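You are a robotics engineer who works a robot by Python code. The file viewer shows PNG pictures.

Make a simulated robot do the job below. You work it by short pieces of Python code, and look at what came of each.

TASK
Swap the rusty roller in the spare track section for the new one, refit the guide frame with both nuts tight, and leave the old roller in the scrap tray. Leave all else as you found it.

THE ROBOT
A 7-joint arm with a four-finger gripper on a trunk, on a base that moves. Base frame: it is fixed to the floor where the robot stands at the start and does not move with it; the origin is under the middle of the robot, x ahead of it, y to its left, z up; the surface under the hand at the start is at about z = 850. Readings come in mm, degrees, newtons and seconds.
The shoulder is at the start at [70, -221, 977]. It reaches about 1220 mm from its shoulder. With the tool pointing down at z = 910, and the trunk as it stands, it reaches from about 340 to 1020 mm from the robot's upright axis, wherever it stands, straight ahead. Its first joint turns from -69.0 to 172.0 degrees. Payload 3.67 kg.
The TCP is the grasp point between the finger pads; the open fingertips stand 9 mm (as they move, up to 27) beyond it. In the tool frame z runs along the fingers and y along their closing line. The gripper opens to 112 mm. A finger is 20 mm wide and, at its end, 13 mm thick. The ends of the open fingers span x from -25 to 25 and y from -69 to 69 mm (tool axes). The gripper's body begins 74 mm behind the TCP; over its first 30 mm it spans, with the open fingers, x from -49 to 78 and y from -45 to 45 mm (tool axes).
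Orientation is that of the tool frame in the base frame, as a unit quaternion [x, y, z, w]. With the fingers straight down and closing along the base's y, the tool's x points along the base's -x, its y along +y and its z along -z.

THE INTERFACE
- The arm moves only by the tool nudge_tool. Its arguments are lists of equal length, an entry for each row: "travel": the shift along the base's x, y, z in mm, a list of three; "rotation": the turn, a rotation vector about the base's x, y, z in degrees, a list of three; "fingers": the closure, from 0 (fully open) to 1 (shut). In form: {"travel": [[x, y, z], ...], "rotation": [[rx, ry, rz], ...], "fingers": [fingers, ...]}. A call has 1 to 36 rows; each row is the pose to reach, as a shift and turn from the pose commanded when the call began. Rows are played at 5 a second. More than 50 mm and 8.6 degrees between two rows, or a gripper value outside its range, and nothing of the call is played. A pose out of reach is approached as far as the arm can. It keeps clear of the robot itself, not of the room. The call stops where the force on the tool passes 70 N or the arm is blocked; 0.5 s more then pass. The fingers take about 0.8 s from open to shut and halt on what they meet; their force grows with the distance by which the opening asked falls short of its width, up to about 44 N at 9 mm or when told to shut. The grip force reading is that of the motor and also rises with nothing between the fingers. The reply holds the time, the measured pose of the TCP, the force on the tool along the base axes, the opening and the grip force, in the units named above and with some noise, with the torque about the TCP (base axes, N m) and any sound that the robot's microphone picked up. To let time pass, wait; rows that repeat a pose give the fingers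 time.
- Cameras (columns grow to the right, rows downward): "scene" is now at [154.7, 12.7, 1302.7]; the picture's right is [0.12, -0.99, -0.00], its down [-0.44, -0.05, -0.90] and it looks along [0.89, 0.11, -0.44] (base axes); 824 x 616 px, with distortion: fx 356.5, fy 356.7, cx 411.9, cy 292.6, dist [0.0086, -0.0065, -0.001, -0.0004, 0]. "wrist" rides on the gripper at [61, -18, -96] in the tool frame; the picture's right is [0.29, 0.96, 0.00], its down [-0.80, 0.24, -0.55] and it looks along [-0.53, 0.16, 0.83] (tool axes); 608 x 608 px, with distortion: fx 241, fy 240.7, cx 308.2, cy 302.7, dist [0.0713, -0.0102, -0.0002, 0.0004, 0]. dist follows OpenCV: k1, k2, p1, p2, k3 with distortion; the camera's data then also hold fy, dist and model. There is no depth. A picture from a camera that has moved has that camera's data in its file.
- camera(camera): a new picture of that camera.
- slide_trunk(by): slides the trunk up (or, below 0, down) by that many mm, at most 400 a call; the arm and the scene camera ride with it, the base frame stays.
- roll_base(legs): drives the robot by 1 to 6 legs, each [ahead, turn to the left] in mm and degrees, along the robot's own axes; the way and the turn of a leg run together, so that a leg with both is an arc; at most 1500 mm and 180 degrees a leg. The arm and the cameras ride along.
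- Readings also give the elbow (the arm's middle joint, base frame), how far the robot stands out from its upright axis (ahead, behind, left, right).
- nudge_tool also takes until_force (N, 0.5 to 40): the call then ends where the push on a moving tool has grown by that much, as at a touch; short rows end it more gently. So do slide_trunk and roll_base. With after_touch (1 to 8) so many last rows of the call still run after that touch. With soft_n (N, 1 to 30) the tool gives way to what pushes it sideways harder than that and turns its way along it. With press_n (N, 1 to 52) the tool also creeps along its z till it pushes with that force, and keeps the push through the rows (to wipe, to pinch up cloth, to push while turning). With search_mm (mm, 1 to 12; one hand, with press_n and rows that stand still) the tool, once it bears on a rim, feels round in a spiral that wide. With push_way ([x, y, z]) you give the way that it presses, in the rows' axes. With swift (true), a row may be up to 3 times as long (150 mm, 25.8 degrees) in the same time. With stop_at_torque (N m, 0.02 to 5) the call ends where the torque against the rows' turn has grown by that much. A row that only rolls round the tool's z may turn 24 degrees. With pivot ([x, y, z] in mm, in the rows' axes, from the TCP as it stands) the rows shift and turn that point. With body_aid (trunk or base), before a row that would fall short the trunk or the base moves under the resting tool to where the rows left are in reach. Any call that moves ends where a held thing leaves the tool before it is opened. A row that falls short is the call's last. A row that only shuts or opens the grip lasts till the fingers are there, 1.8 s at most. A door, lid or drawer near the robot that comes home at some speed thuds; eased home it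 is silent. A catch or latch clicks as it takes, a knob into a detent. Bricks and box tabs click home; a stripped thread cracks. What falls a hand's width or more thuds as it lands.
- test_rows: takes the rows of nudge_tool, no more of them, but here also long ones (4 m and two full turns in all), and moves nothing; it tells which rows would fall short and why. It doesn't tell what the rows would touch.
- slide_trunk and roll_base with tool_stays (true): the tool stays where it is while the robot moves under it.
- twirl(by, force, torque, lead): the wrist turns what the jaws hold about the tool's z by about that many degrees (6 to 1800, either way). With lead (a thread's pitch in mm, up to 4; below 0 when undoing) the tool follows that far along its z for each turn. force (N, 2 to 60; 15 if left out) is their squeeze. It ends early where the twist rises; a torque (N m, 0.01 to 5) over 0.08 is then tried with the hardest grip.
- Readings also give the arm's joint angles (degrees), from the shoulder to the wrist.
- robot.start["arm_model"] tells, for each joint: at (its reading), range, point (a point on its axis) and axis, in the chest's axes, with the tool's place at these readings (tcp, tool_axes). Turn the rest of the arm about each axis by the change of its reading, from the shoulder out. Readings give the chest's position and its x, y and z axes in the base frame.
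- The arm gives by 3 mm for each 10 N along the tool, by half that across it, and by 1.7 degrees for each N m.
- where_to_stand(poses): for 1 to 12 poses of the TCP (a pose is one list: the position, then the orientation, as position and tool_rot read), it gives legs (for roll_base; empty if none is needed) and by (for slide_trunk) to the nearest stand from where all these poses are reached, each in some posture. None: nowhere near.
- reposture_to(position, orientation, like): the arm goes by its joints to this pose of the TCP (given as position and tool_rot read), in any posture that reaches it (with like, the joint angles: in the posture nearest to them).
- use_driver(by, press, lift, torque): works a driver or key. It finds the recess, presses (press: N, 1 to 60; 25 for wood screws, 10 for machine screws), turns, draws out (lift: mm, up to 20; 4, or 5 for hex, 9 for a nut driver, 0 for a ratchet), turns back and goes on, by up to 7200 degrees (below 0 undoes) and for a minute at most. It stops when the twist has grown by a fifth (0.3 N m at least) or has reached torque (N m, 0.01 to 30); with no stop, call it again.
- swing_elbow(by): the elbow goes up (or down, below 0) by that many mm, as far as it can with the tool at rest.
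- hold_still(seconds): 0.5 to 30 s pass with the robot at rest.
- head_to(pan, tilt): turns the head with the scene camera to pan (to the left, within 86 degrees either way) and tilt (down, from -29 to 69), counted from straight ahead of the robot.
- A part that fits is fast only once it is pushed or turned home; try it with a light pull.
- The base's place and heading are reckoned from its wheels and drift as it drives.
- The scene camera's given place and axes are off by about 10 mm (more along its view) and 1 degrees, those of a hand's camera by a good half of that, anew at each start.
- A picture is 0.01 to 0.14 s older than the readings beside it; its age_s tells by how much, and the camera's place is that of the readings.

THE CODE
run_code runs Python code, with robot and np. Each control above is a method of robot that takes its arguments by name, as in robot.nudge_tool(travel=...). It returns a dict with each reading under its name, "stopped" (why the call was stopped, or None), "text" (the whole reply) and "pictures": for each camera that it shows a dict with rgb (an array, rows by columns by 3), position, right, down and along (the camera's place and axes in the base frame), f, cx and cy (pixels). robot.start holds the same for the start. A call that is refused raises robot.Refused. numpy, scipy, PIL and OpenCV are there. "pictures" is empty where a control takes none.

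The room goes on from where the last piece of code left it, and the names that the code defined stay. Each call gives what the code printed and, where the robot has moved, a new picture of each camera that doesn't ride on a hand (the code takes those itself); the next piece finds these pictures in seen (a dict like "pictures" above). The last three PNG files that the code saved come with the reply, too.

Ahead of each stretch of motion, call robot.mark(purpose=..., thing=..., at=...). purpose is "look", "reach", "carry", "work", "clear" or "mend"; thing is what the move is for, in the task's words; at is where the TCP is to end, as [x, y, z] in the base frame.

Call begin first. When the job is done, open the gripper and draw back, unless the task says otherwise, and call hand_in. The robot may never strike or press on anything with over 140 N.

Request:
begin()

```text
The code runs in /workdir/runs/start0.
t: 0.0
position: [525.2, 117.4, 1138.1]
tool_rot: [0.0, 1.0, 0.0, 0.0]
force: [-1.4, 0.2, -0.1]
wrist_torque: [0.0, -0.02, 0.01]
finger_gap: 111.9
grasp_force: 0.0
joint angles: [131.9, 18.9, 87.9, 102.4, 131.1, 92.8, -96.2]
elbow: [447.5, -355.3, 1312.0]
trunk travel left (down, up): [-425.0, 415.0]
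robot x, y, heading: [-1.1, -1.7, 0.3]
stands out: [574.0, 280.0, 300.0, 423.0]
chest position: [-0.4, 0.3, 977.6]
chest axes: [[1.0, 0.0, -0.0002], [0.0, 1.0, 0.0002], [0.0002, -0.0002, 1.0]]
head pan, tilt: [7.1, 26.3]
at 0 s; pictures: scene
```

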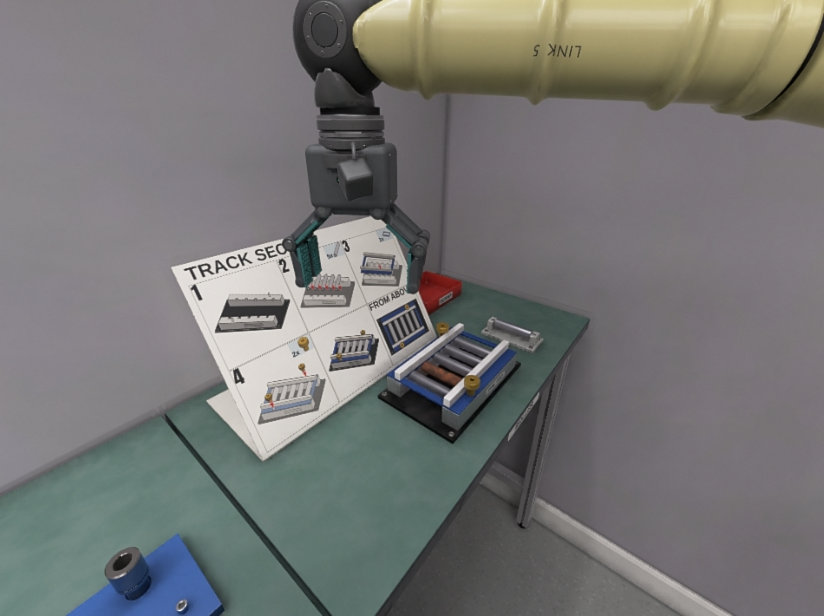

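```python
from PIL import Image
import cv2, json
print(robot.start.keys())
print(robot.start['arm_model'])
r=robot.camera(camera='scene'); print(r['text'])
S0=r['pictures']['scene']
r=robot.camera(camera='wrist'); print(r['text'])
W0=r['pictures']['wrist']
print({k:v for k,v in S0.items() if k!='rgb'})
print({k:v for k,v in W0.items() if k!='rgb'})
def crop(p,box,s,name):
    im=Image.fromarray(p['rgb']).crop(box)
    im=im.resize((int(im.width*s),int(im.height*s)),Image.LANCZOS); im.save(name)
crop(S0,(160,200,460,480),4,'a.png')
crop(S0,(360,250,600,460),5,'b.png')
crop(W0,(0,0,608,608),2,'c.png')
```

```text
dict_keys(['stopped', 'text', 't', 'position', 'tool_rot', 'force', 'wrist_torque', 'finger_gap', 'grasp_force', 'joint angles', 'elbow', 'trunk travel left (down, up)', 'robot x, y, heading', 'stands out', 'chest position', 'chest axes', 'head pan, tilt', 'pictures', 'arm_model'])
{'at': [131.86, 18.87, 87.9, 102.43, 131.13, 92.76, -96.19], 'range': [[-66.0, 170.0], [-23.0, 147.0], [-147.0, 147.0], [2.0, 144.0], [-164.0, 164.0], [-115.0, 115.0], [-172.0, 172.0]], 'point': [[69.8, -135.9, 0.1], [69.8, -221.3, 0.1], [179.8, -271.7, 98.7], [445.9, -354.8, 335.5], [489.6, -206.4, 366.9], [524.6, 117.8, 382.5], [524.6, 117.8, 327.5]], 'axis': [[0.0, -1.0, 0.0002], [0.6675, -0.0002, -0.7446], [0.7046, -0.3233, 0.6317], [-0.6582, 0.0348, 0.752], [0.1072, 0.9931, 0.0479], [-0.9942, 0.1073, -0.0006], [0.0006, -0.0004, -1.0]], 'slides': [False, False, False, False, False, False, False], 'tcp': [524.7, 117.7, 161.0], 'tool_axes': [[-1.0, -0.0004, -0.0006], [-0.0004, 1.0, -0.0004], [0.0006, -0.0004, -1.0]]}
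taken
taken
{'position': array([ 154.7,   12.7, 1302.7]), 'right': array([ 1.231e-01, -9.924e-01, -2.000e-04]), 'down': array([-0.4397, -0.0543, -0.8965]), 'along': array([ 0.8897,  0.1105, -0.443 ]), 'f': 356.5, 'cx': 411.9, 'cy': 292.6, 'fy': 356.7, 'dist': array([ 0.0086, -0.0065, -0.001 , -0.0004,  0.    ]), 'model': 'radial', 'age_s': 0.125}
{'position': array([ 464.9,   99. , 1234.6]), 'right': array([-2.884e-01,  9.575e-01, -5.000e-04]), 'down': array([0.7973, 0.2404, 0.5536]), 'along': array([ 0.5301,  0.1593, -0.8328]), 'f': 241.0, 'cx': 308.2, 'cy': 302.7, 'fy': 240.7, 'dist': array([ 0.0713, -0.0102, -0.0002,  0.0004,  0.    ]), 'model': 'radial', 'age_s': 0.126}
at 0 s; pictures: a.png, b.png, c.png
```

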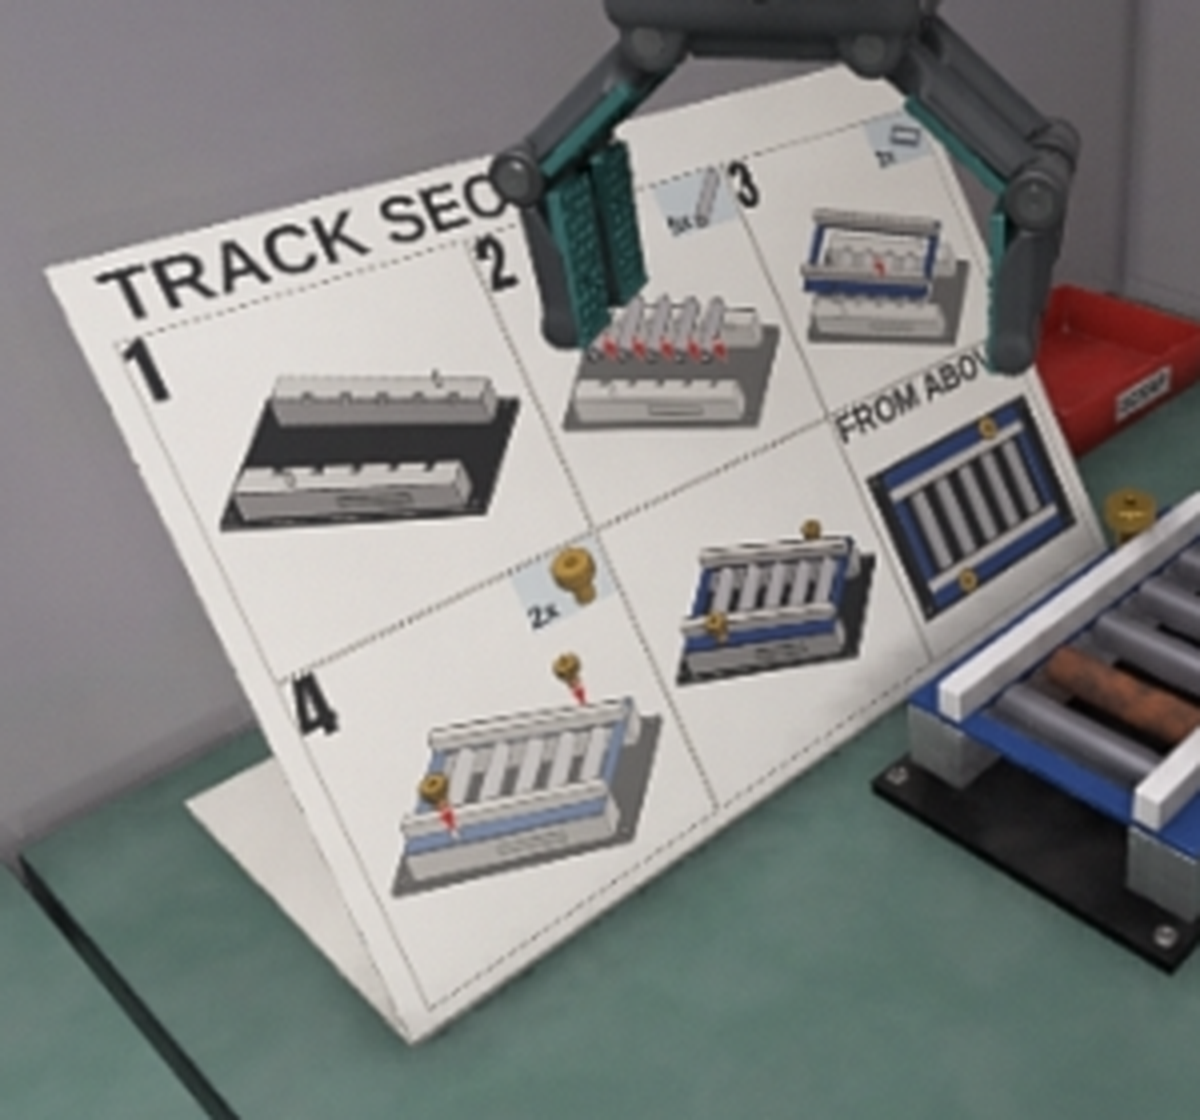

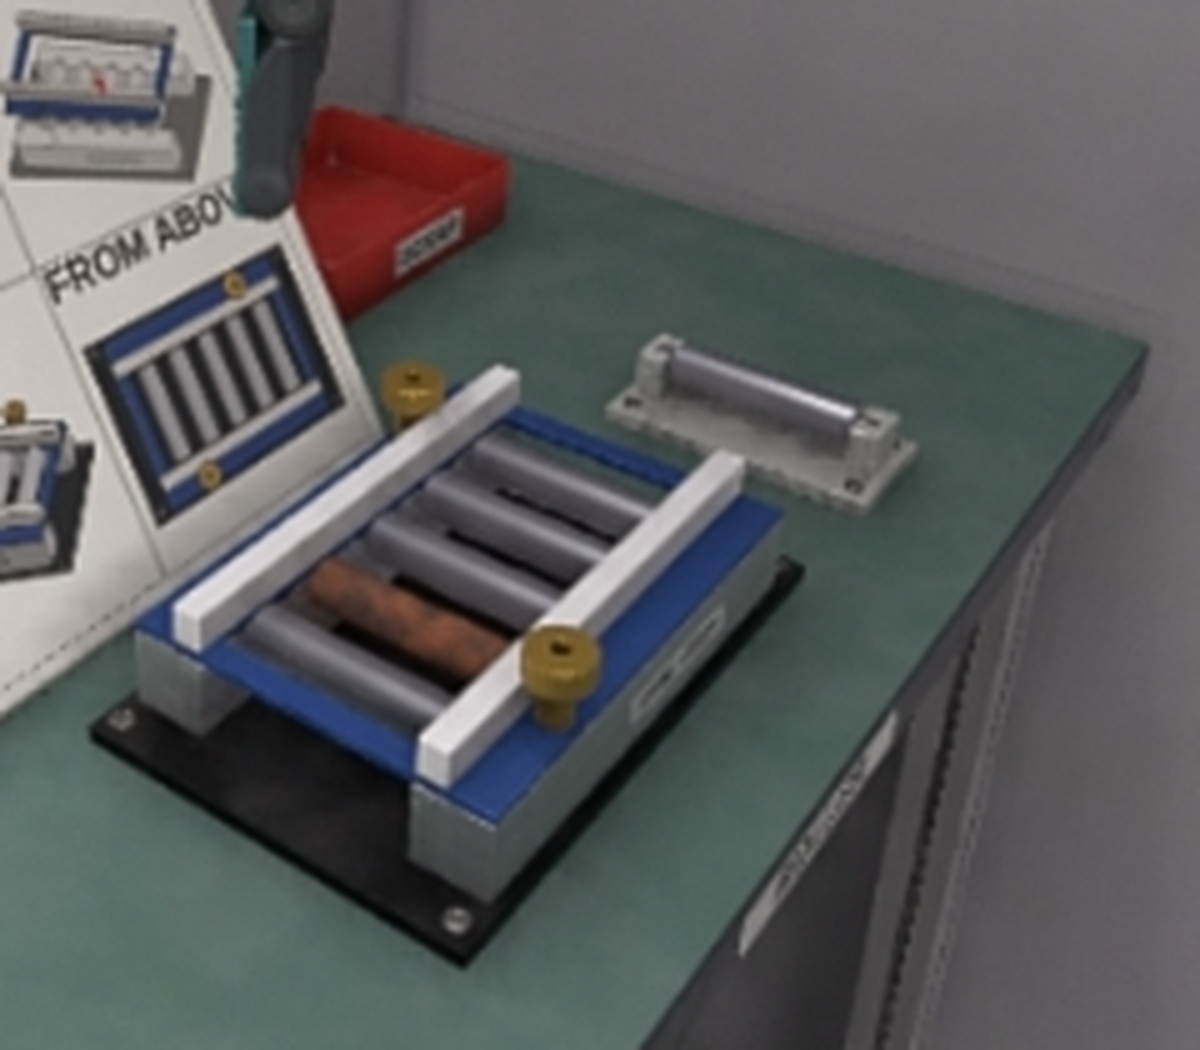

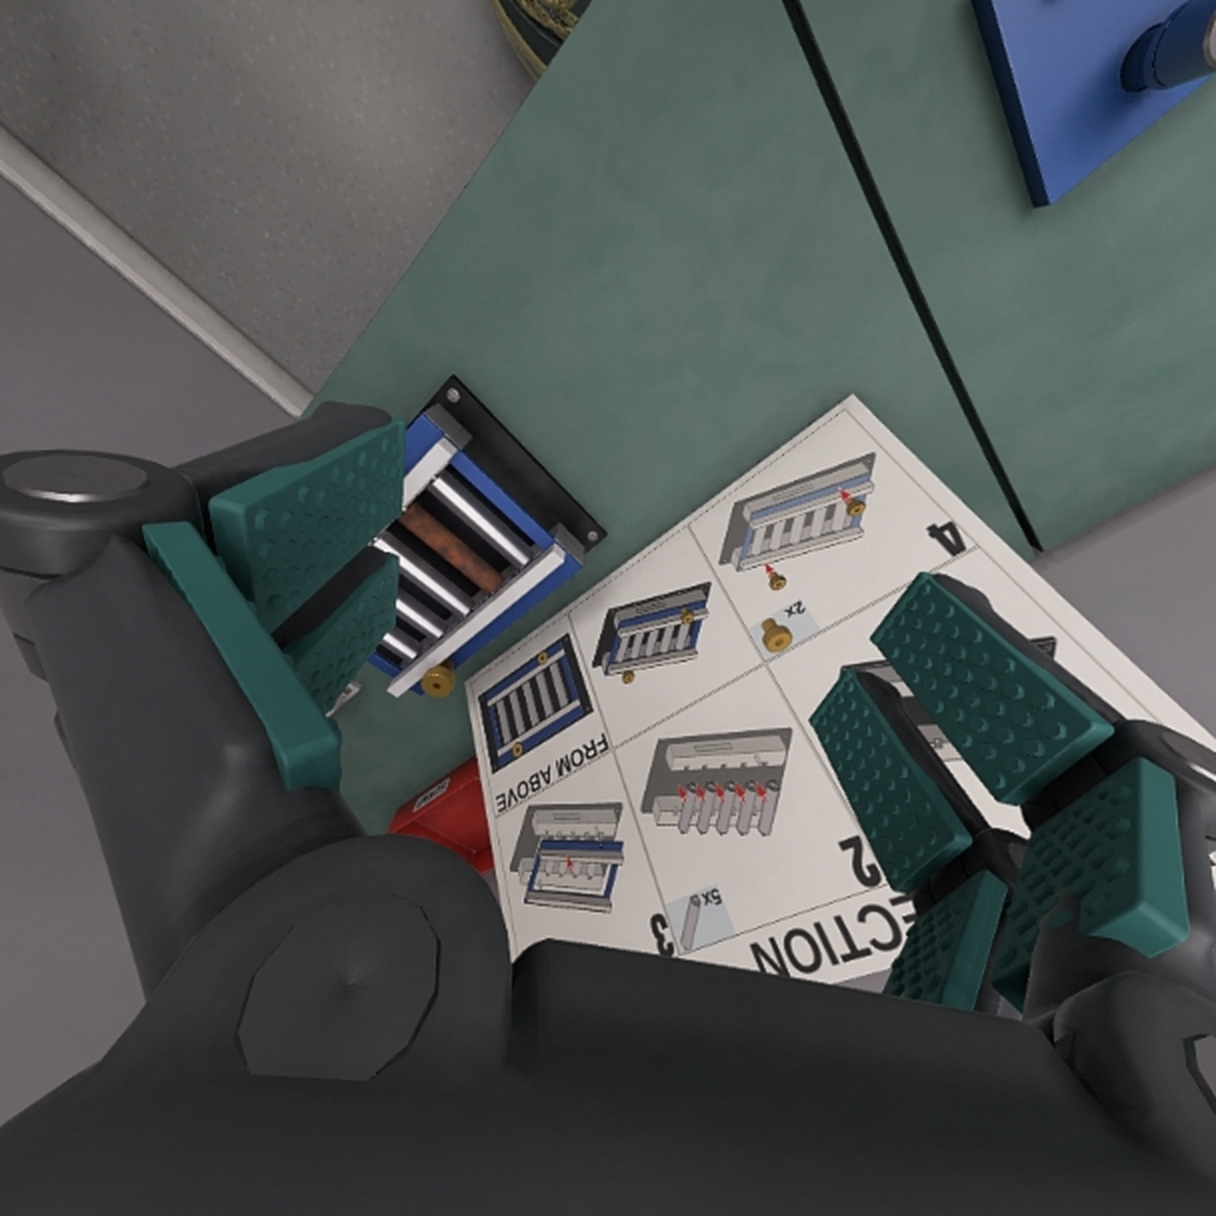

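```python
from scipy.spatial.transform import Rotation as Rot
np.set_printoptions(precision=1,suppress=True,linewidth=150)
def KD(p):
    return np.array([[p['f'],0,p['cx']],[0,p['fy'],p['cy']],[0,0,1.]]),np.array(p['dist'],float)
def ray(p,uv):
    K,D=KD(p)
    x=cv2.undistortPointsIter(np.array([[uv]],float),K,D,None,None,(3,100,1e-9))[0,0]
    d=x[0]*np.array(p['right'])+x[1]*np.array(p['down'])+np.array(p['along'])
    return np.array(p['position'],float),d/np.linalg.norm(d)
def onz(p,uv,z):
    o,d=ray(p,uv); return o+d*(z-o[2])/d[2]
def proj(p,X):
    K,D=KD(p); X=np.atleast_2d(np.array(X,float))-p['position']
    C=np.stack([X@p['right'],X@p['down'],X@p['along']],1)
    return cv2.projectPoints(C,np.zeros(3),np.zeros(3),K,D)[0][:,0]
def tri(obs):
    A=np.zeros((3,3));b=np.zeros(3);rs=[]
    for p,uv in obs:
        o,d=ray(p,uv);M=np.eye(3)-np.outer(d,d);A+=M;b+=M@o;rs.append((o,M))
    X=np.linalg.solve(A,b)
    return X,np.array([np.linalg.norm(M@(X-o)) for o,M in rs])
def sb(x,y): return (360+x/5-.5,250+y/5-.5)
def sa(x,y): return (160+x/4-.5,200+y/4-.5)
def wc(x,y): return (x/2-.5,y/2-.5)
for n,a,b in [('plate near R',sb(466,955),wc(453,375)),('plate near L',sb(92,728),wc(606,533)),('nut far',sb(413,377),wc(436,684)),('screw R',sb(457,917),wc(453,395)),('screw L',sb(121,716),wc(593,536)),
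  ('sign corner',sa(412,1043),wc(853,395)),('frame near R',sb(497,822),wc(422,413)),('frame near L',sb(137,627),wc(583,563)),('rail L far',sb(502,366),wc(398,697))]:
    print(n,*tri([(S0,a),(W0,b)]))
for n,a,z in [('nut near',sb(560,648),930),('table corner',sb(1147,345),850),('table edge',sb(640,1045),850),('table back',sb(410,110),850),('tray',sb(507,215),850),('tray',sb(350,320),850),('holder',sb(865,512),850),('holder',sb(607,412),850),('holder',sb(917,455),850),('sign TL',sa(46,270),1050),('plate far',sb(803,567),858),('edge',(376,615),850),('wall',(530,520),0),('wall',(700,615),0),('leg',(523,527),0)]:
    print(n,onz(S0,a,z))
```

```text
plate near R [554.3   0.6 850. ] [2.3 2.3]
plate near L [640.2 138.2 849.4] [3. 3.]
nut far [799.1  29.2 909.7] [0.5 0.5]
screw R [566.5   3.2 852.9] [1.6 1.6]
screw L [645.2 128.1 851.6] [2.7 2.7]
sign corner [484.  277.2 853.3] [3.9 3.9]
frame near R [575.6  -7.5 885.4] [1.6 1.6]
frame near L [656.1 123.6 883.8] [3.1 3.1]
rail L far [849.6  -8.9 887.4] [0.8 0.8]
nut near [608.2 -26.  930. ]
table corner [ 972.9 -330.8  850. ]
table edge [529.2 -53.2 850. ]
table back [1229.5   49.1  850. ]
tray [1081.7  -13.8  850. ]
tray [949.5  66.  850. ]
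holder [ 810.8 -166.3  850. ]
holder [877.4 -60.5 850. ]
holder [ 858.3 -197.2  850. ]
sign TL [ 713.3  534.3 1050. ]
plate far [ 757.7 -131.8  858. ]
edge [328.1  70.8 850. ]
wall [ 989.8 -311.8    0. ]
wall [ 765.6 -758.4   -0. ]
leg [ 961.6 -283.1    0. ]
at 0 s; pictures: none, as the robot has not moved
```

```python
from scipy.spatial.transform import Slerp
from scipy.interpolate import PchipInterpolator
import pickle
R0=Rot.from_quat([0,1,0,0])
def RY(yaw): return Rot.from_euler('z',yaw,degrees=True)*R0
st={'p':np.array(robot.start['position'],float),'R':Rot.from_quat(robot.start['tool_rot']),'f':0.0,'r':robot.start}
PICS={}
def yaw_of(R):
    y=R.apply([0,1,0]); a=np.degrees(np.arctan2(y[1],y[0]))-90
    return a if a<40 else a-360
def show(r):
    R=Rot.from_quat(r['tool_rot'])
    print('t',r['t'],'pos',np.array(r['position']),'yaw %.1f'%yaw_of(R),'tilt',np.round(np.degrees(R.apply([0,0,1])[:2]),2),'F',r['force'],'T',r['wrist_torque'],'gap',r['finger_gap'],'gf',r['grasp_force'],'stopped',r['stopped'])
    print('   j',r['joint angles'],'elbow',r['elbow'],'chest',r['chest position'], {k:r[k] for k in r if 'sound' in k or 'mean' in k})
def sync(r):
    st['p']=np.array(r['position'],float); st['R']=Rot.from_quat(r['tool_rot']); st['r']=r
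def plan(wps,v=35,w=7.5,ease=True):
    # wps: list of (pos,Rot or None,fingers or None); smooth path through them
    P=[st['p']];Rs=[st['R']];F=[st['f']]
    for p,R,f in wps:
        P.append(np.array(p,float) if p is not None else P[-1]);Rs.append(R if R is not None else Rs[-1]);F.append(f if f is not None else F[-1])
    P=np.array(P)
    d=[max(np.linalg.norm(P[i+1]-P[i])/v,np.degrees((Rs[i+1]*Rs[i].inv()).magnitude())/w,0.3) for i in range(len(P)-1)]
    s=np.r_[0,np.cumsum(d)]
    pi=PchipInterpolator(s,P);sl=Slerp(s,Rot.concatenate(Rs))
    n=max(1,int(np.ceil(s[-1]))+(1 if ease else 0))
    while True:
        wt=np.ones(n)
        if ease and n>2: wt[0]=.55;wt[-1]=.45
        t=np.clip(np.cumsum(wt)/wt.sum()*s[-1],0,s[-1])
        pp=pi(t);RR=sl(t)
        dp=np.linalg.norm(np.diff(np.vstack([P[0],pp]),axis=0),axis=1).max()
        if dp<49: break
        n+=1
    return dict(travel=(pp-st['p']).tolist(),rotation=np.degrees((RR*st['R'].inv()).as_rotvec()).tolist(),fingers=np.clip(np.interp(t,s,F),0,1).tolist()),P[-1],Rs[-1],F[-1]
def go(wps,v=35,w=7.5,ease=True,hold=0,quiet=False,**kw):
    rows,p,R,f=plan(wps,v,w,ease)
    for k in rows: rows[k]+= [rows[k][-1]]*hold
    r=robot.nudge_tool(**rows,**kw)
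    st['f']=f; st['r']=r
    if r['stopped'] or 'press_n' in kw or 'soft_n' in kw: sync(r); print(r['text'])
    else: st['p']=p;st['R']=R
    if not quiet: show(r)
    return r
def snap(name,cam='wrist'):
    p=dict(robot.camera(camera=cam)['pictures'][cam]); p['tcp']=np.array(st['r']['position'],float);p['R']=Rot.from_quat(st['r']['tool_rot']);p['gap']=st['r']['finger_gap'];PICS[name]=p; return p
S0=dict(S0);W0=dict(W0);W0['tcp']=st['p'].copy();W0['R']=st['R'];PICS['S0']=S0;PICS['W0']=W0
robot.mark(purpose='reach',thing='near nut',at=[624,-27,935])
r=go([([612,35,1030],RY(-32.5),0)])
print(r['text'], r['pictures'].keys())
W1=snap('W1');S1=snap('S1','scene')
crop(W1,(0,0,608,608),2,'a.png')
```

```text
t 1.7 pos [ 612.2   33.9 1029.4] yaw -32.5 tilt [-0.1 -0.1] F [-1.2, -0.5, -1.0] T [0.03, 0.0, -0.02] gap 111.9 gf 0.1 stopped None
   j [129.2, 25.8, 75.0, 106.0, 124.7, 84.8, -73.8] elbow [452.0, -414.3, 1276.5] chest [-0.7, 0.1, 977.6] {}
t: 1.7
position: [612.2, 33.9, 1029.4]
tool_rot: [0.28, 0.96, -0.001, -0.001]
force: [-1.2, -0.5, -1.0]
wrist_torque: [0.03, 0.0, -0.02]
finger_gap: 111.9
grasp_force: 0.1
joint angles: [129.2, 25.8, 75.0, 106.0, 124.7, 84.8, -73.8]
elbow: [452.0, -414.3, 1276.5]
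joints allow a turn about the tool's z of: [280.0, -110.0]
trunk travel left (down, up): [-425.0, 415.0]
robot x, y, heading: [-1.1, -1.7, 0.3]
stands out: [673.0, 280.0, 300.0, 498.0]
chest position: [-0.7, 0.1, 977.6]
chest axes: [[1.0, 0.0, 0.0001], [0.0, 1.0, 0.0004], [-0.0001, -0.0004, 1.0]]
head pan, tilt: [7.1, 26.3] dict_keys([])
at 2 s; pictures: scene, a.png
```

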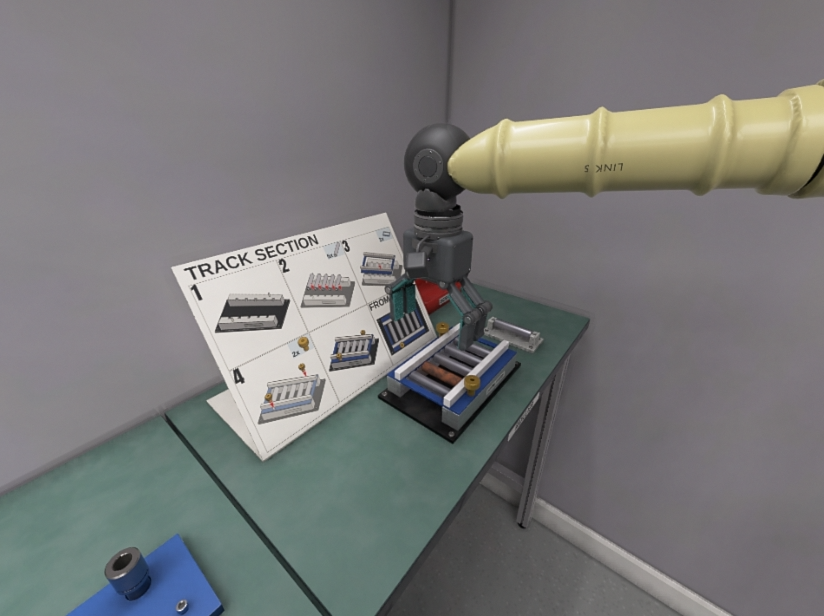

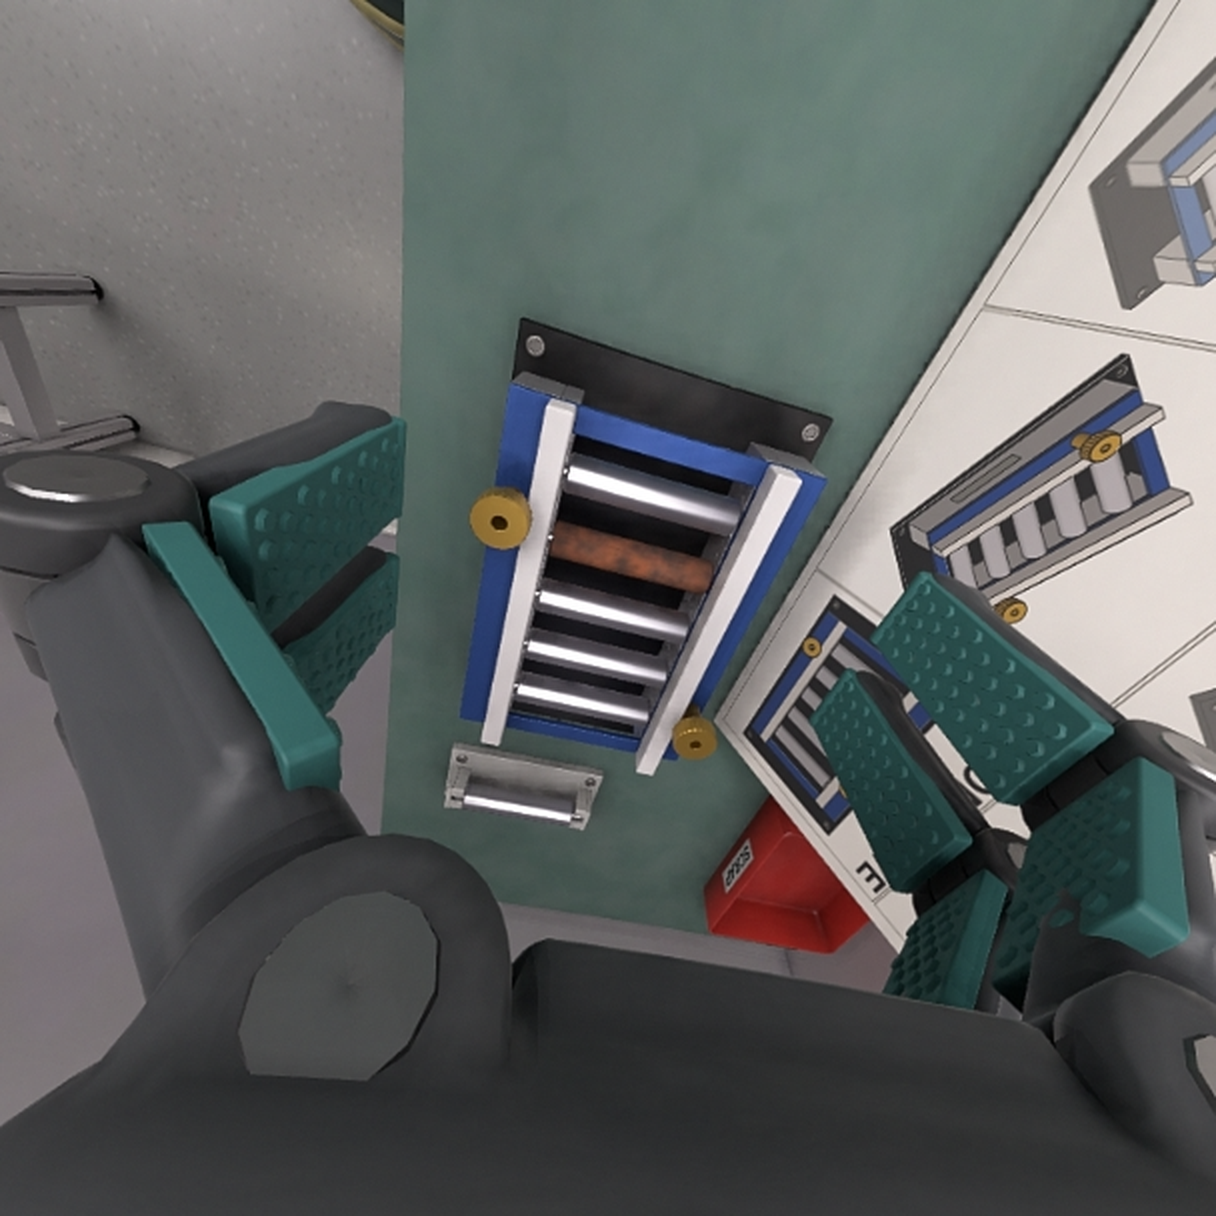

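```python
from PIL import ImageDraw
def zoom(p,box,s,name,step=10,pts=None,gain=1):
    a=np.clip(p['rgb'].astype(float)*gain,0,255).astype(np.uint8)
    im=Image.fromarray(a).crop(box); im=im.resize((int(im.width*s),int(im.height*s)),Image.BICUBIC)
    d=ImageDraw.Draw(im)
    if pts is not None:
        for u,v in pts:
            x=(u+.5-box[0])*s;y=(v+.5-box[1])*s
            d.ellipse([x-1.5,y-1.5,x+1.5,y+1.5],fill=(0,255,0))
    im.save(name)
    return lambda x,y:(box[0]+x/s-.5,box[1]+y/s-.5)
z1=zoom(W1,(210,150,430,425),5,'a.png')
z0=zoom(W0,(170,180,320,360),7,'b.png')
zs=zoom(S1,(370,300,550,450),7,'c.png')
```

```text
at 2 s; pictures: a.png, b.png, c.png
```

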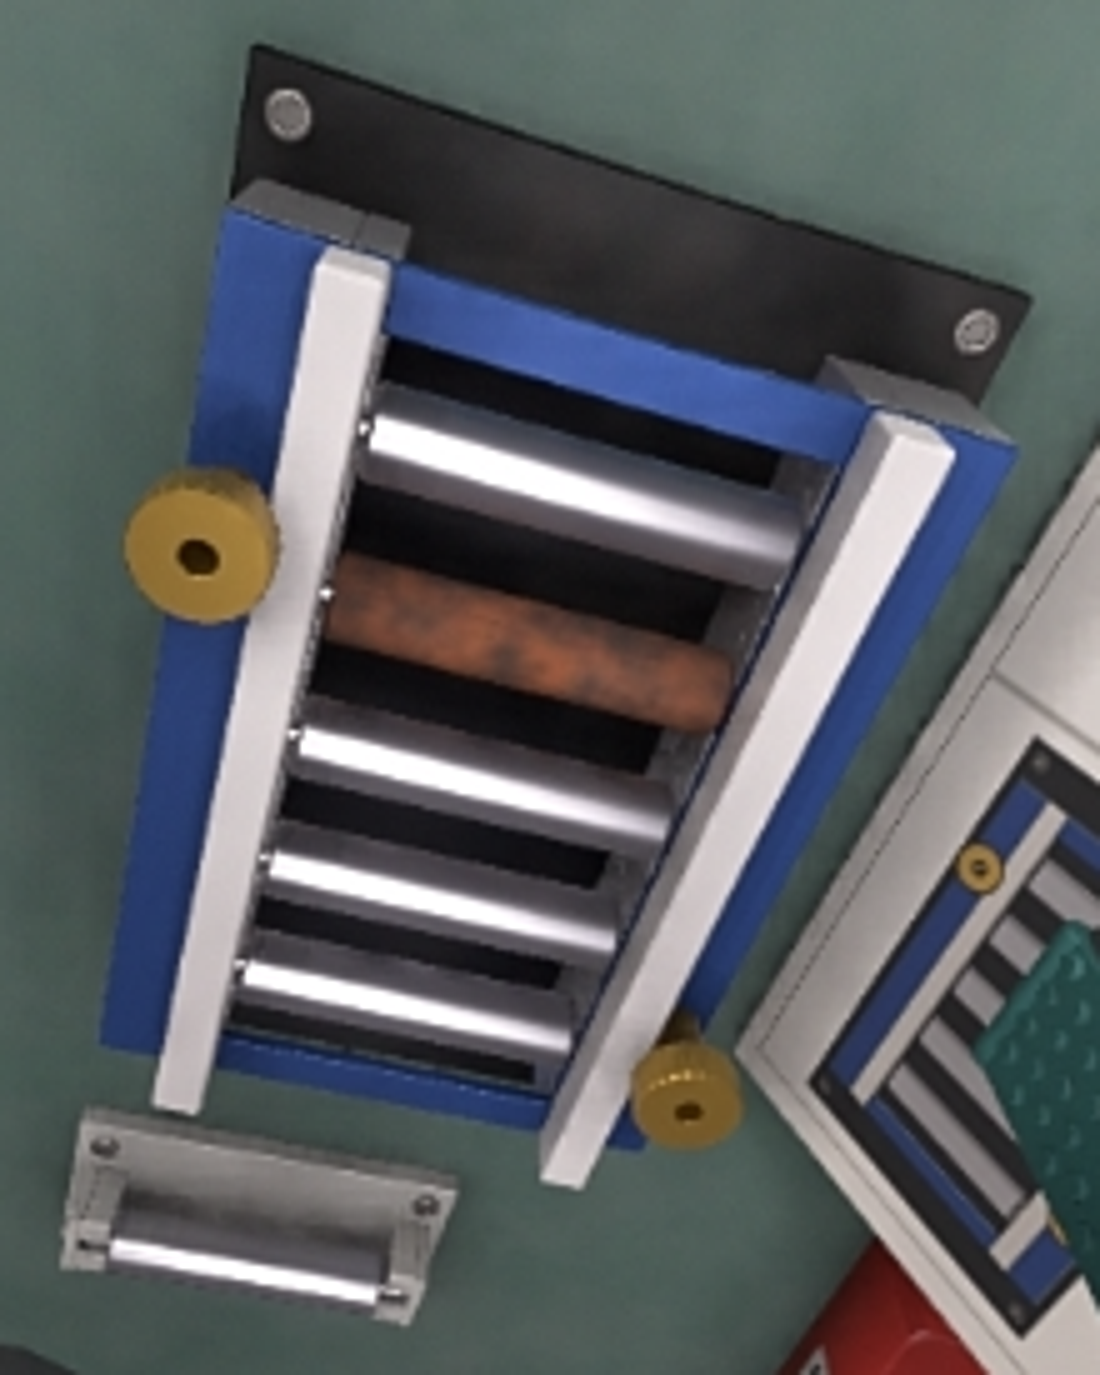

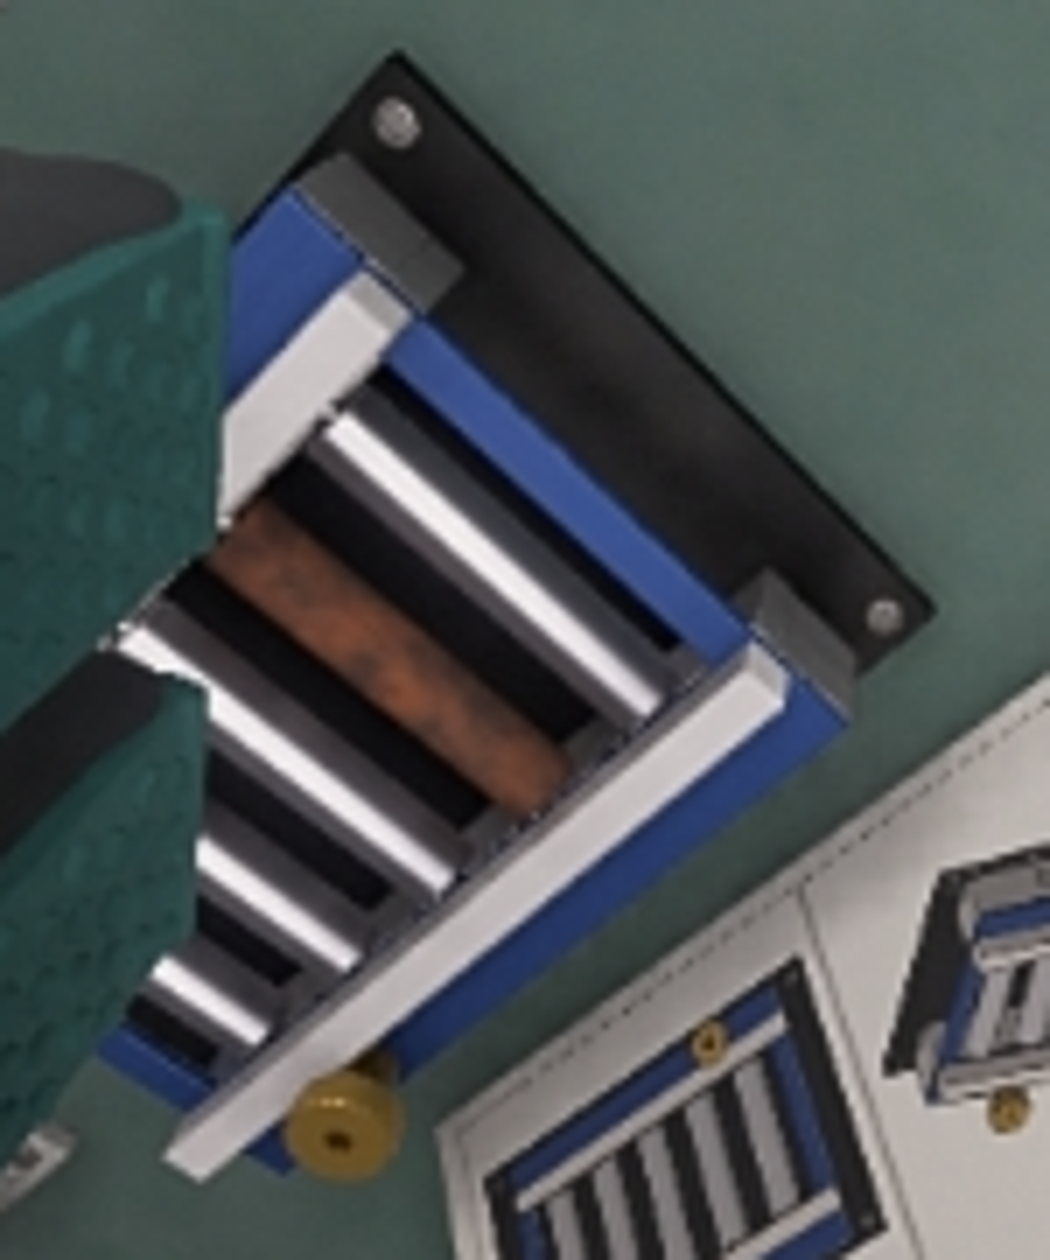

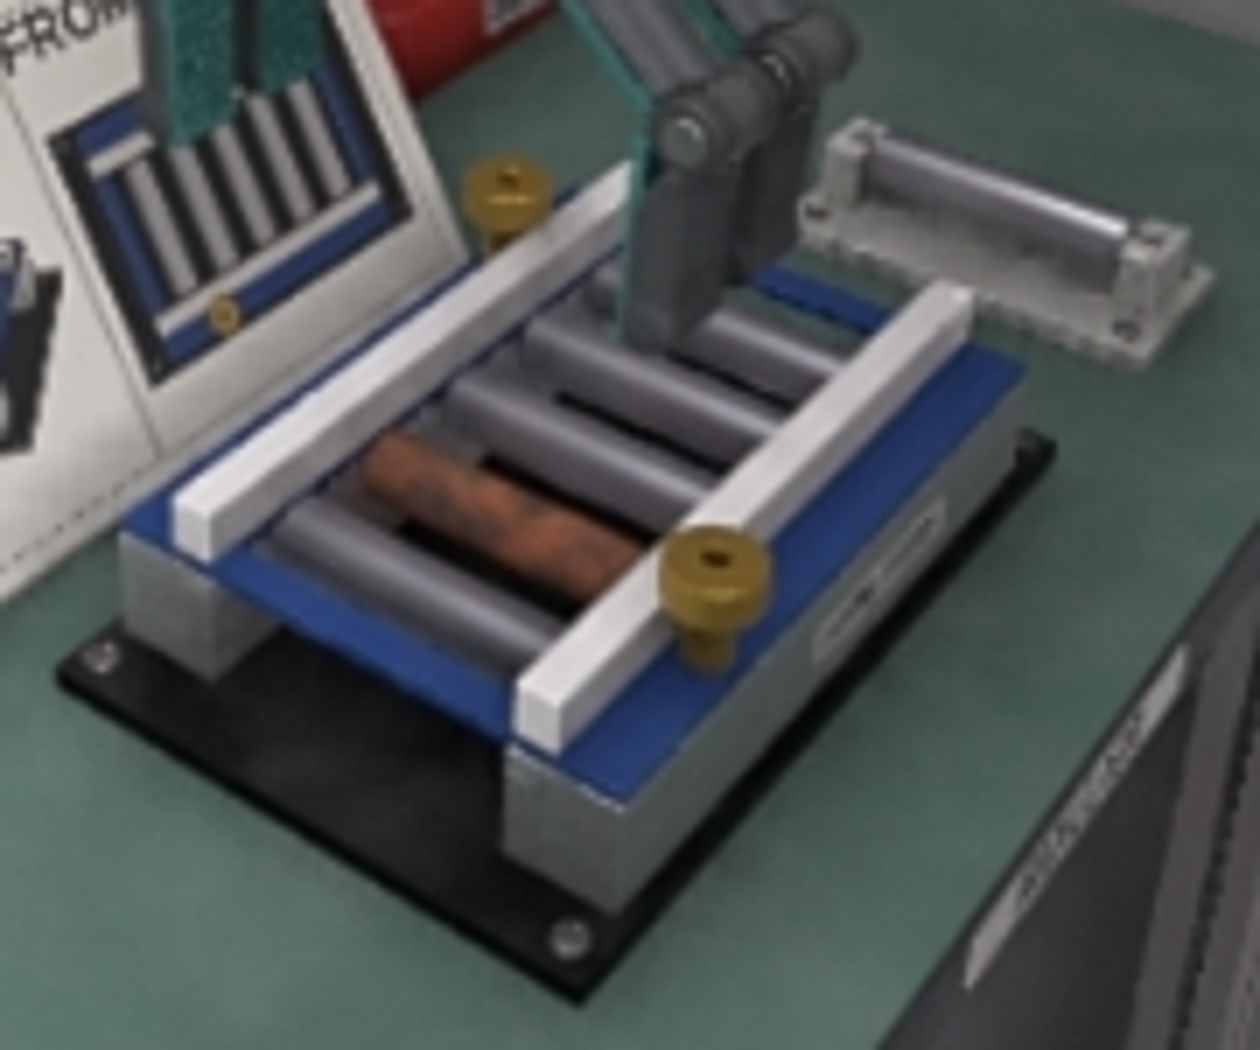

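```python
from scipy.optimize import least_squares
OBS=[]
def add(pic,zf,d,sig=0.5):
    for k,v in d.items(): OBS.append((pic,k,np.array(zf(*v)),sig))
add('W1',z1,dict(scR=(288,113),scL=(976,331),fnR=(229,210),fnL=(1018,449),ffR=(101,1043),ffL=(642,1150),rRno=(316,263),rRni=(384,283),rRfo=(153,1107),rRfi=(196,1115),rLni=(890,436),rLno=(953,456),rLfi=(541,1184),rLfo=(582,1190),nA=(199,557),nB=(689,1111),hR=(104,1146),hL=(427,1206),bRo=(257,179),bRi=(411,226),bLi=(830,356)))
add('W0',z0,dict(scR=(396,121),scL=(884,617),fnR=(291,190),fnL=(849,722),rRno=(347,291),rRni=(392,333),rLni=(744,672),rLno=(783,708),rLfi=(163,1160),rLfo=(200,1182),nB=(338,1140),ffL=(288,1174),bRo=(344,152),bRi=(464,267),bLi=(770,567)))
add('S1',zs,dict(scR=(570,937),scL=(102,657),fnR=(622,803),fnL=(121,528),ffR=(1029,368),rRno=(559,706),rRni=(518,683),rRfo=(974,293),rRfi=(941,277),rLni=(211,516),rLno=(174,497),nA=(716,558),nB=(508,180),hR=(1126,329),hL=(818,212),bRo=(615,915),bRi=(503,850),bLi=(218,682)))
par0=dict(cx=715,cy=0,th=-32.5,zf=886,L=110,Wd=75,ro=54,ri=42,zr=900,nu=68,nv=66,zn=915,su=125,sv=73,zs=853,zb=853,bi=42)
def model(q):
    c=np.cos(np.radians(q['th']));s=np.sin(np.radians(q['th']))
    f=lambda u,v,z:np.array([q['cx']+u*c-v*s,q['cy']+u*s+v*c,z])
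    L,W,ro,ri=q['L'],q['Wd'],q['ro'],q['ri']
    m=dict(scR=f(-q['su'],-q['sv'],q['zs']),scL=f(-q['su'],q['sv'],q['zs']),fnR=f(-L,-W,q['zf']),fnL=f(-L,W,q['zf']),ffR=f(L,-W,q['zf']),ffL=f(L,W,q['zf']),
      bRo=f(-L,-W,q['zb']),bRi=f(-L,-q['bi'],q['zb']),bLi=f(-L,q['bi'],q['zb']))
    for a,sa_ in (('R',-1),('L',1)):
        for b,sb_ in (('n',-1),('f',1)):
            m['r'+a+b+'o']=f(sb_*L,sa_*ro,q['zr']);m['r'+a+b+'i']=f(sb_*L,sa_*ri,q['zr'])
    return m
def corr(p,e,wrist):
    q=dict(p)
    B=np.array([p['right'],p['down'],p['along']]).T
    U,_,Vt=np.linalg.svd(B);B=U@Vt
    q['position']=np.array(p['position'])+B@e[:3]
    B2=B@Rot.from_rotvec(np.radians(e[3:6])).as_matrix()
    q['right'],q['down'],q['along']=B2.T
    return q
CAL={}
def BA(verbose=True):
    names=list(par0); free=sorted({k for _,k,_,_ in OBS if k not in model(par0)})
    pics=sorted({p for p,_,_,_ in OBS})
    x0=[par0[n] for n in names]+[0]*12
    for k in free:
        o=[(PICS[p],uv) for p,kk,uv,_ in OBS if kk==k]
        x0+=list(tri(o)[0] if len(o)>1 else onz(o[0][0],o[0][1],880))
    x0+=[0]*(6*len(pics))
    n=len(names)
    def unpack(x):
        q=dict(zip(names,x[:n]));m=model(q)
        for i,k in enumerate(free): m[k]=x[n+12+3*i:n+15+3*i]
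        pe=x[n+12+3*len(free):].reshape(-1,6)
        return q,m,x[n:n+6],x[n+6:n+12],pe
    def res(x):
        q,m,ew,es,pe=unpack(x);r=[]
        for i,p in enumerate(pics):
            cam=corr(corr(PICS[p],ew if p[0]=='W' else es,0),pe[i],0)
            o=[(k,uv,s) for pp,k,uv,s in OBS if pp==p]
            r+=list(((proj(cam,[m[k] for k,_,_ in o])-np.array([uv for _,uv,_ in o]))/np.array([s for _,_,s in o])[:,None]).ravel())
        r+=list(ew/np.array([3.5,3.5,4.5,.4,.4,.4]))+list(es/np.array([6,6,10,.7,.7,.7]))+list((pe/np.array([.4,.4,.4,.07,.07,.07])).ravel())
        r+=EXTRA(q,m,ew)
        return np.array(r)
    s=least_squares(res,np.array(x0,float),loss='soft_l1',f_scale=2,x_scale='jac')
    q,m,ew,es,pe=unpack(s.x); sd=np.sqrt(np.diag(np.linalg.pinv(s.jac.T@s.jac)))
    CAL.update(q=q,m=m,ew=ew,es=es,pe=dict(zip(pics,pe)))
    if verbose:
        print('cost',s.cost,len(s.fun));print({k:(round(float(v),1),round(float(e),1)) for (k,v),e in zip(q.items(),sd)})
        print('ew',np.round(ew,2).tolist(),np.round(sd[n:n+6],2).tolist(),'es',np.round(es,2).tolist())
        for i,k in enumerate(free): print(k,m[k],sd[n+12+3*i:n+15+3*i],'loc',loc(m[k]))
        i=0
        for p in pics:
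            for pp,k,uv,sg in OBS:
                if pp==p:
                    e=s.fun[i:i+2]*sg;i+=2
                    if np.abs(e).max()>1.2: print('  res',p,k,e)
def EXTRA(q,m,ew): return []
def loc(X):
    q=CAL['q'];c=np.cos(np.radians(q['th']));s=np.sin(np.radians(q['th']));d=np.array(X)[:2]-[q['cx'],q['cy']]
    return np.array([d[0]*c+d[1]*s,-d[0]*s+d[1]*c,X[2]])
def glob(u,v,z):
    q=CAL['q'];c=np.cos(np.radians(q['th']));s=np.sin(np.radians(q['th']))
    return np.array([q['cx']+u*c-v*s,q['cy']+u*s+v*c,z])
def C(name):
    p=corr(PICS[name],CAL['ew'] if name[0]=='W' else CAL['es'],0)
    return corr(p,CAL['pe'][name],0) if name in CAL['pe'] else p
BA()
```

```text
cost 17.54552052790143 138
{'cx': (703.3, 3.1), 'cy': (1.4, 2.3), 'th': (-31.7, 0.4), 'zf': (896.1, 4.8), 'L': (104.8, 1.1), 'Wd': (75.0, 0.7), 'ro': (56.8, 0.6), 'ri': (45.7, 0.5), 'zr': (913.5, 4.7), 'nu': (-867.4, 0.0), 'nv': (781.5, 0.0), 'zn': (152.3, 0.0), 'su': (117.4, 1.3), 'sv': (71.4, 0.7), 'zs': (863.5, 5.1), 'zb': (862.1, 5.0), 'bi': (44.9, 0.5)}
ew [-3.69, 1.07, 3.61, 0.26, -0.39, -0.26] [2.26, 2.5, 3.61, 0.18, 0.26, 0.32] es [1.55, -3.87, 0.76, 0.24, -0.27, -0.19]
hL [881.  -69.6 863.8] [7.6 3.6 6.8] loc [188.5  32.9 863.8]
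hR [ 823.5 -159.6  864.7] [5.2 3.5 5.7] loc [186.8 -73.9 864.7]
nA [621.6 -25.9 927.4] [2.6 2.  4.8] loc [-55.3 -66.2 927.4]
nB [781.6  30.  928.8] [5.2 2.8 5.6] loc [ 51.6  65.4 928.8]
  res W1 rLni [1.2 0.1]
at 2 s; pictures: none, as the robot has not moved
```

```python
def toolpts(p,pts): return p['tcp']+p['R'].apply(np.array(pts,float))
tp=[[x,y,9] for x in (25,5,-5,-25) for y in (-56,56)]
print(proj(W1,toolpts(W1,tp)));print(proj(C('W1'),toolpts(W1,tp)))
za=zoom(W1,(90,190,220,370),7,'a.png',pts=proj(C('W1'),toolpts(W1,tp)),gain=1.5)
zb=zoom(W1,(390,275,570,455),7,'b.png',pts=proj(C('W1'),toolpts(W1,tp)),gain=1.5)
tp2=tp+[[x,y,9] for x in (25,-25) for y in (-69,69)]
zc=zoom(S0,(270,200,440,310),7,'c.png',pts=proj(C('S0'),toolpts(W0,tp2)),gain=1.3)
```

```text
[[188.8 206.2]
 [430.5 277.4]
 [188.1 251.3]
 [408.8 309.8]
 [187.7 270.5]
 [399.4 324. ]
 [186.7 304. ]
 [382.8 349.1]]
[[197.  201.4]
 [445.4 276.1]
 [195.5 248.3]
 [421.5 309.9]
 [194.7 268.2]
 [411.2 324.5]
 [193.  302.8]
 [393.3 350.5]]
at 2 s; pictures: a.png, b.png, c.png
```

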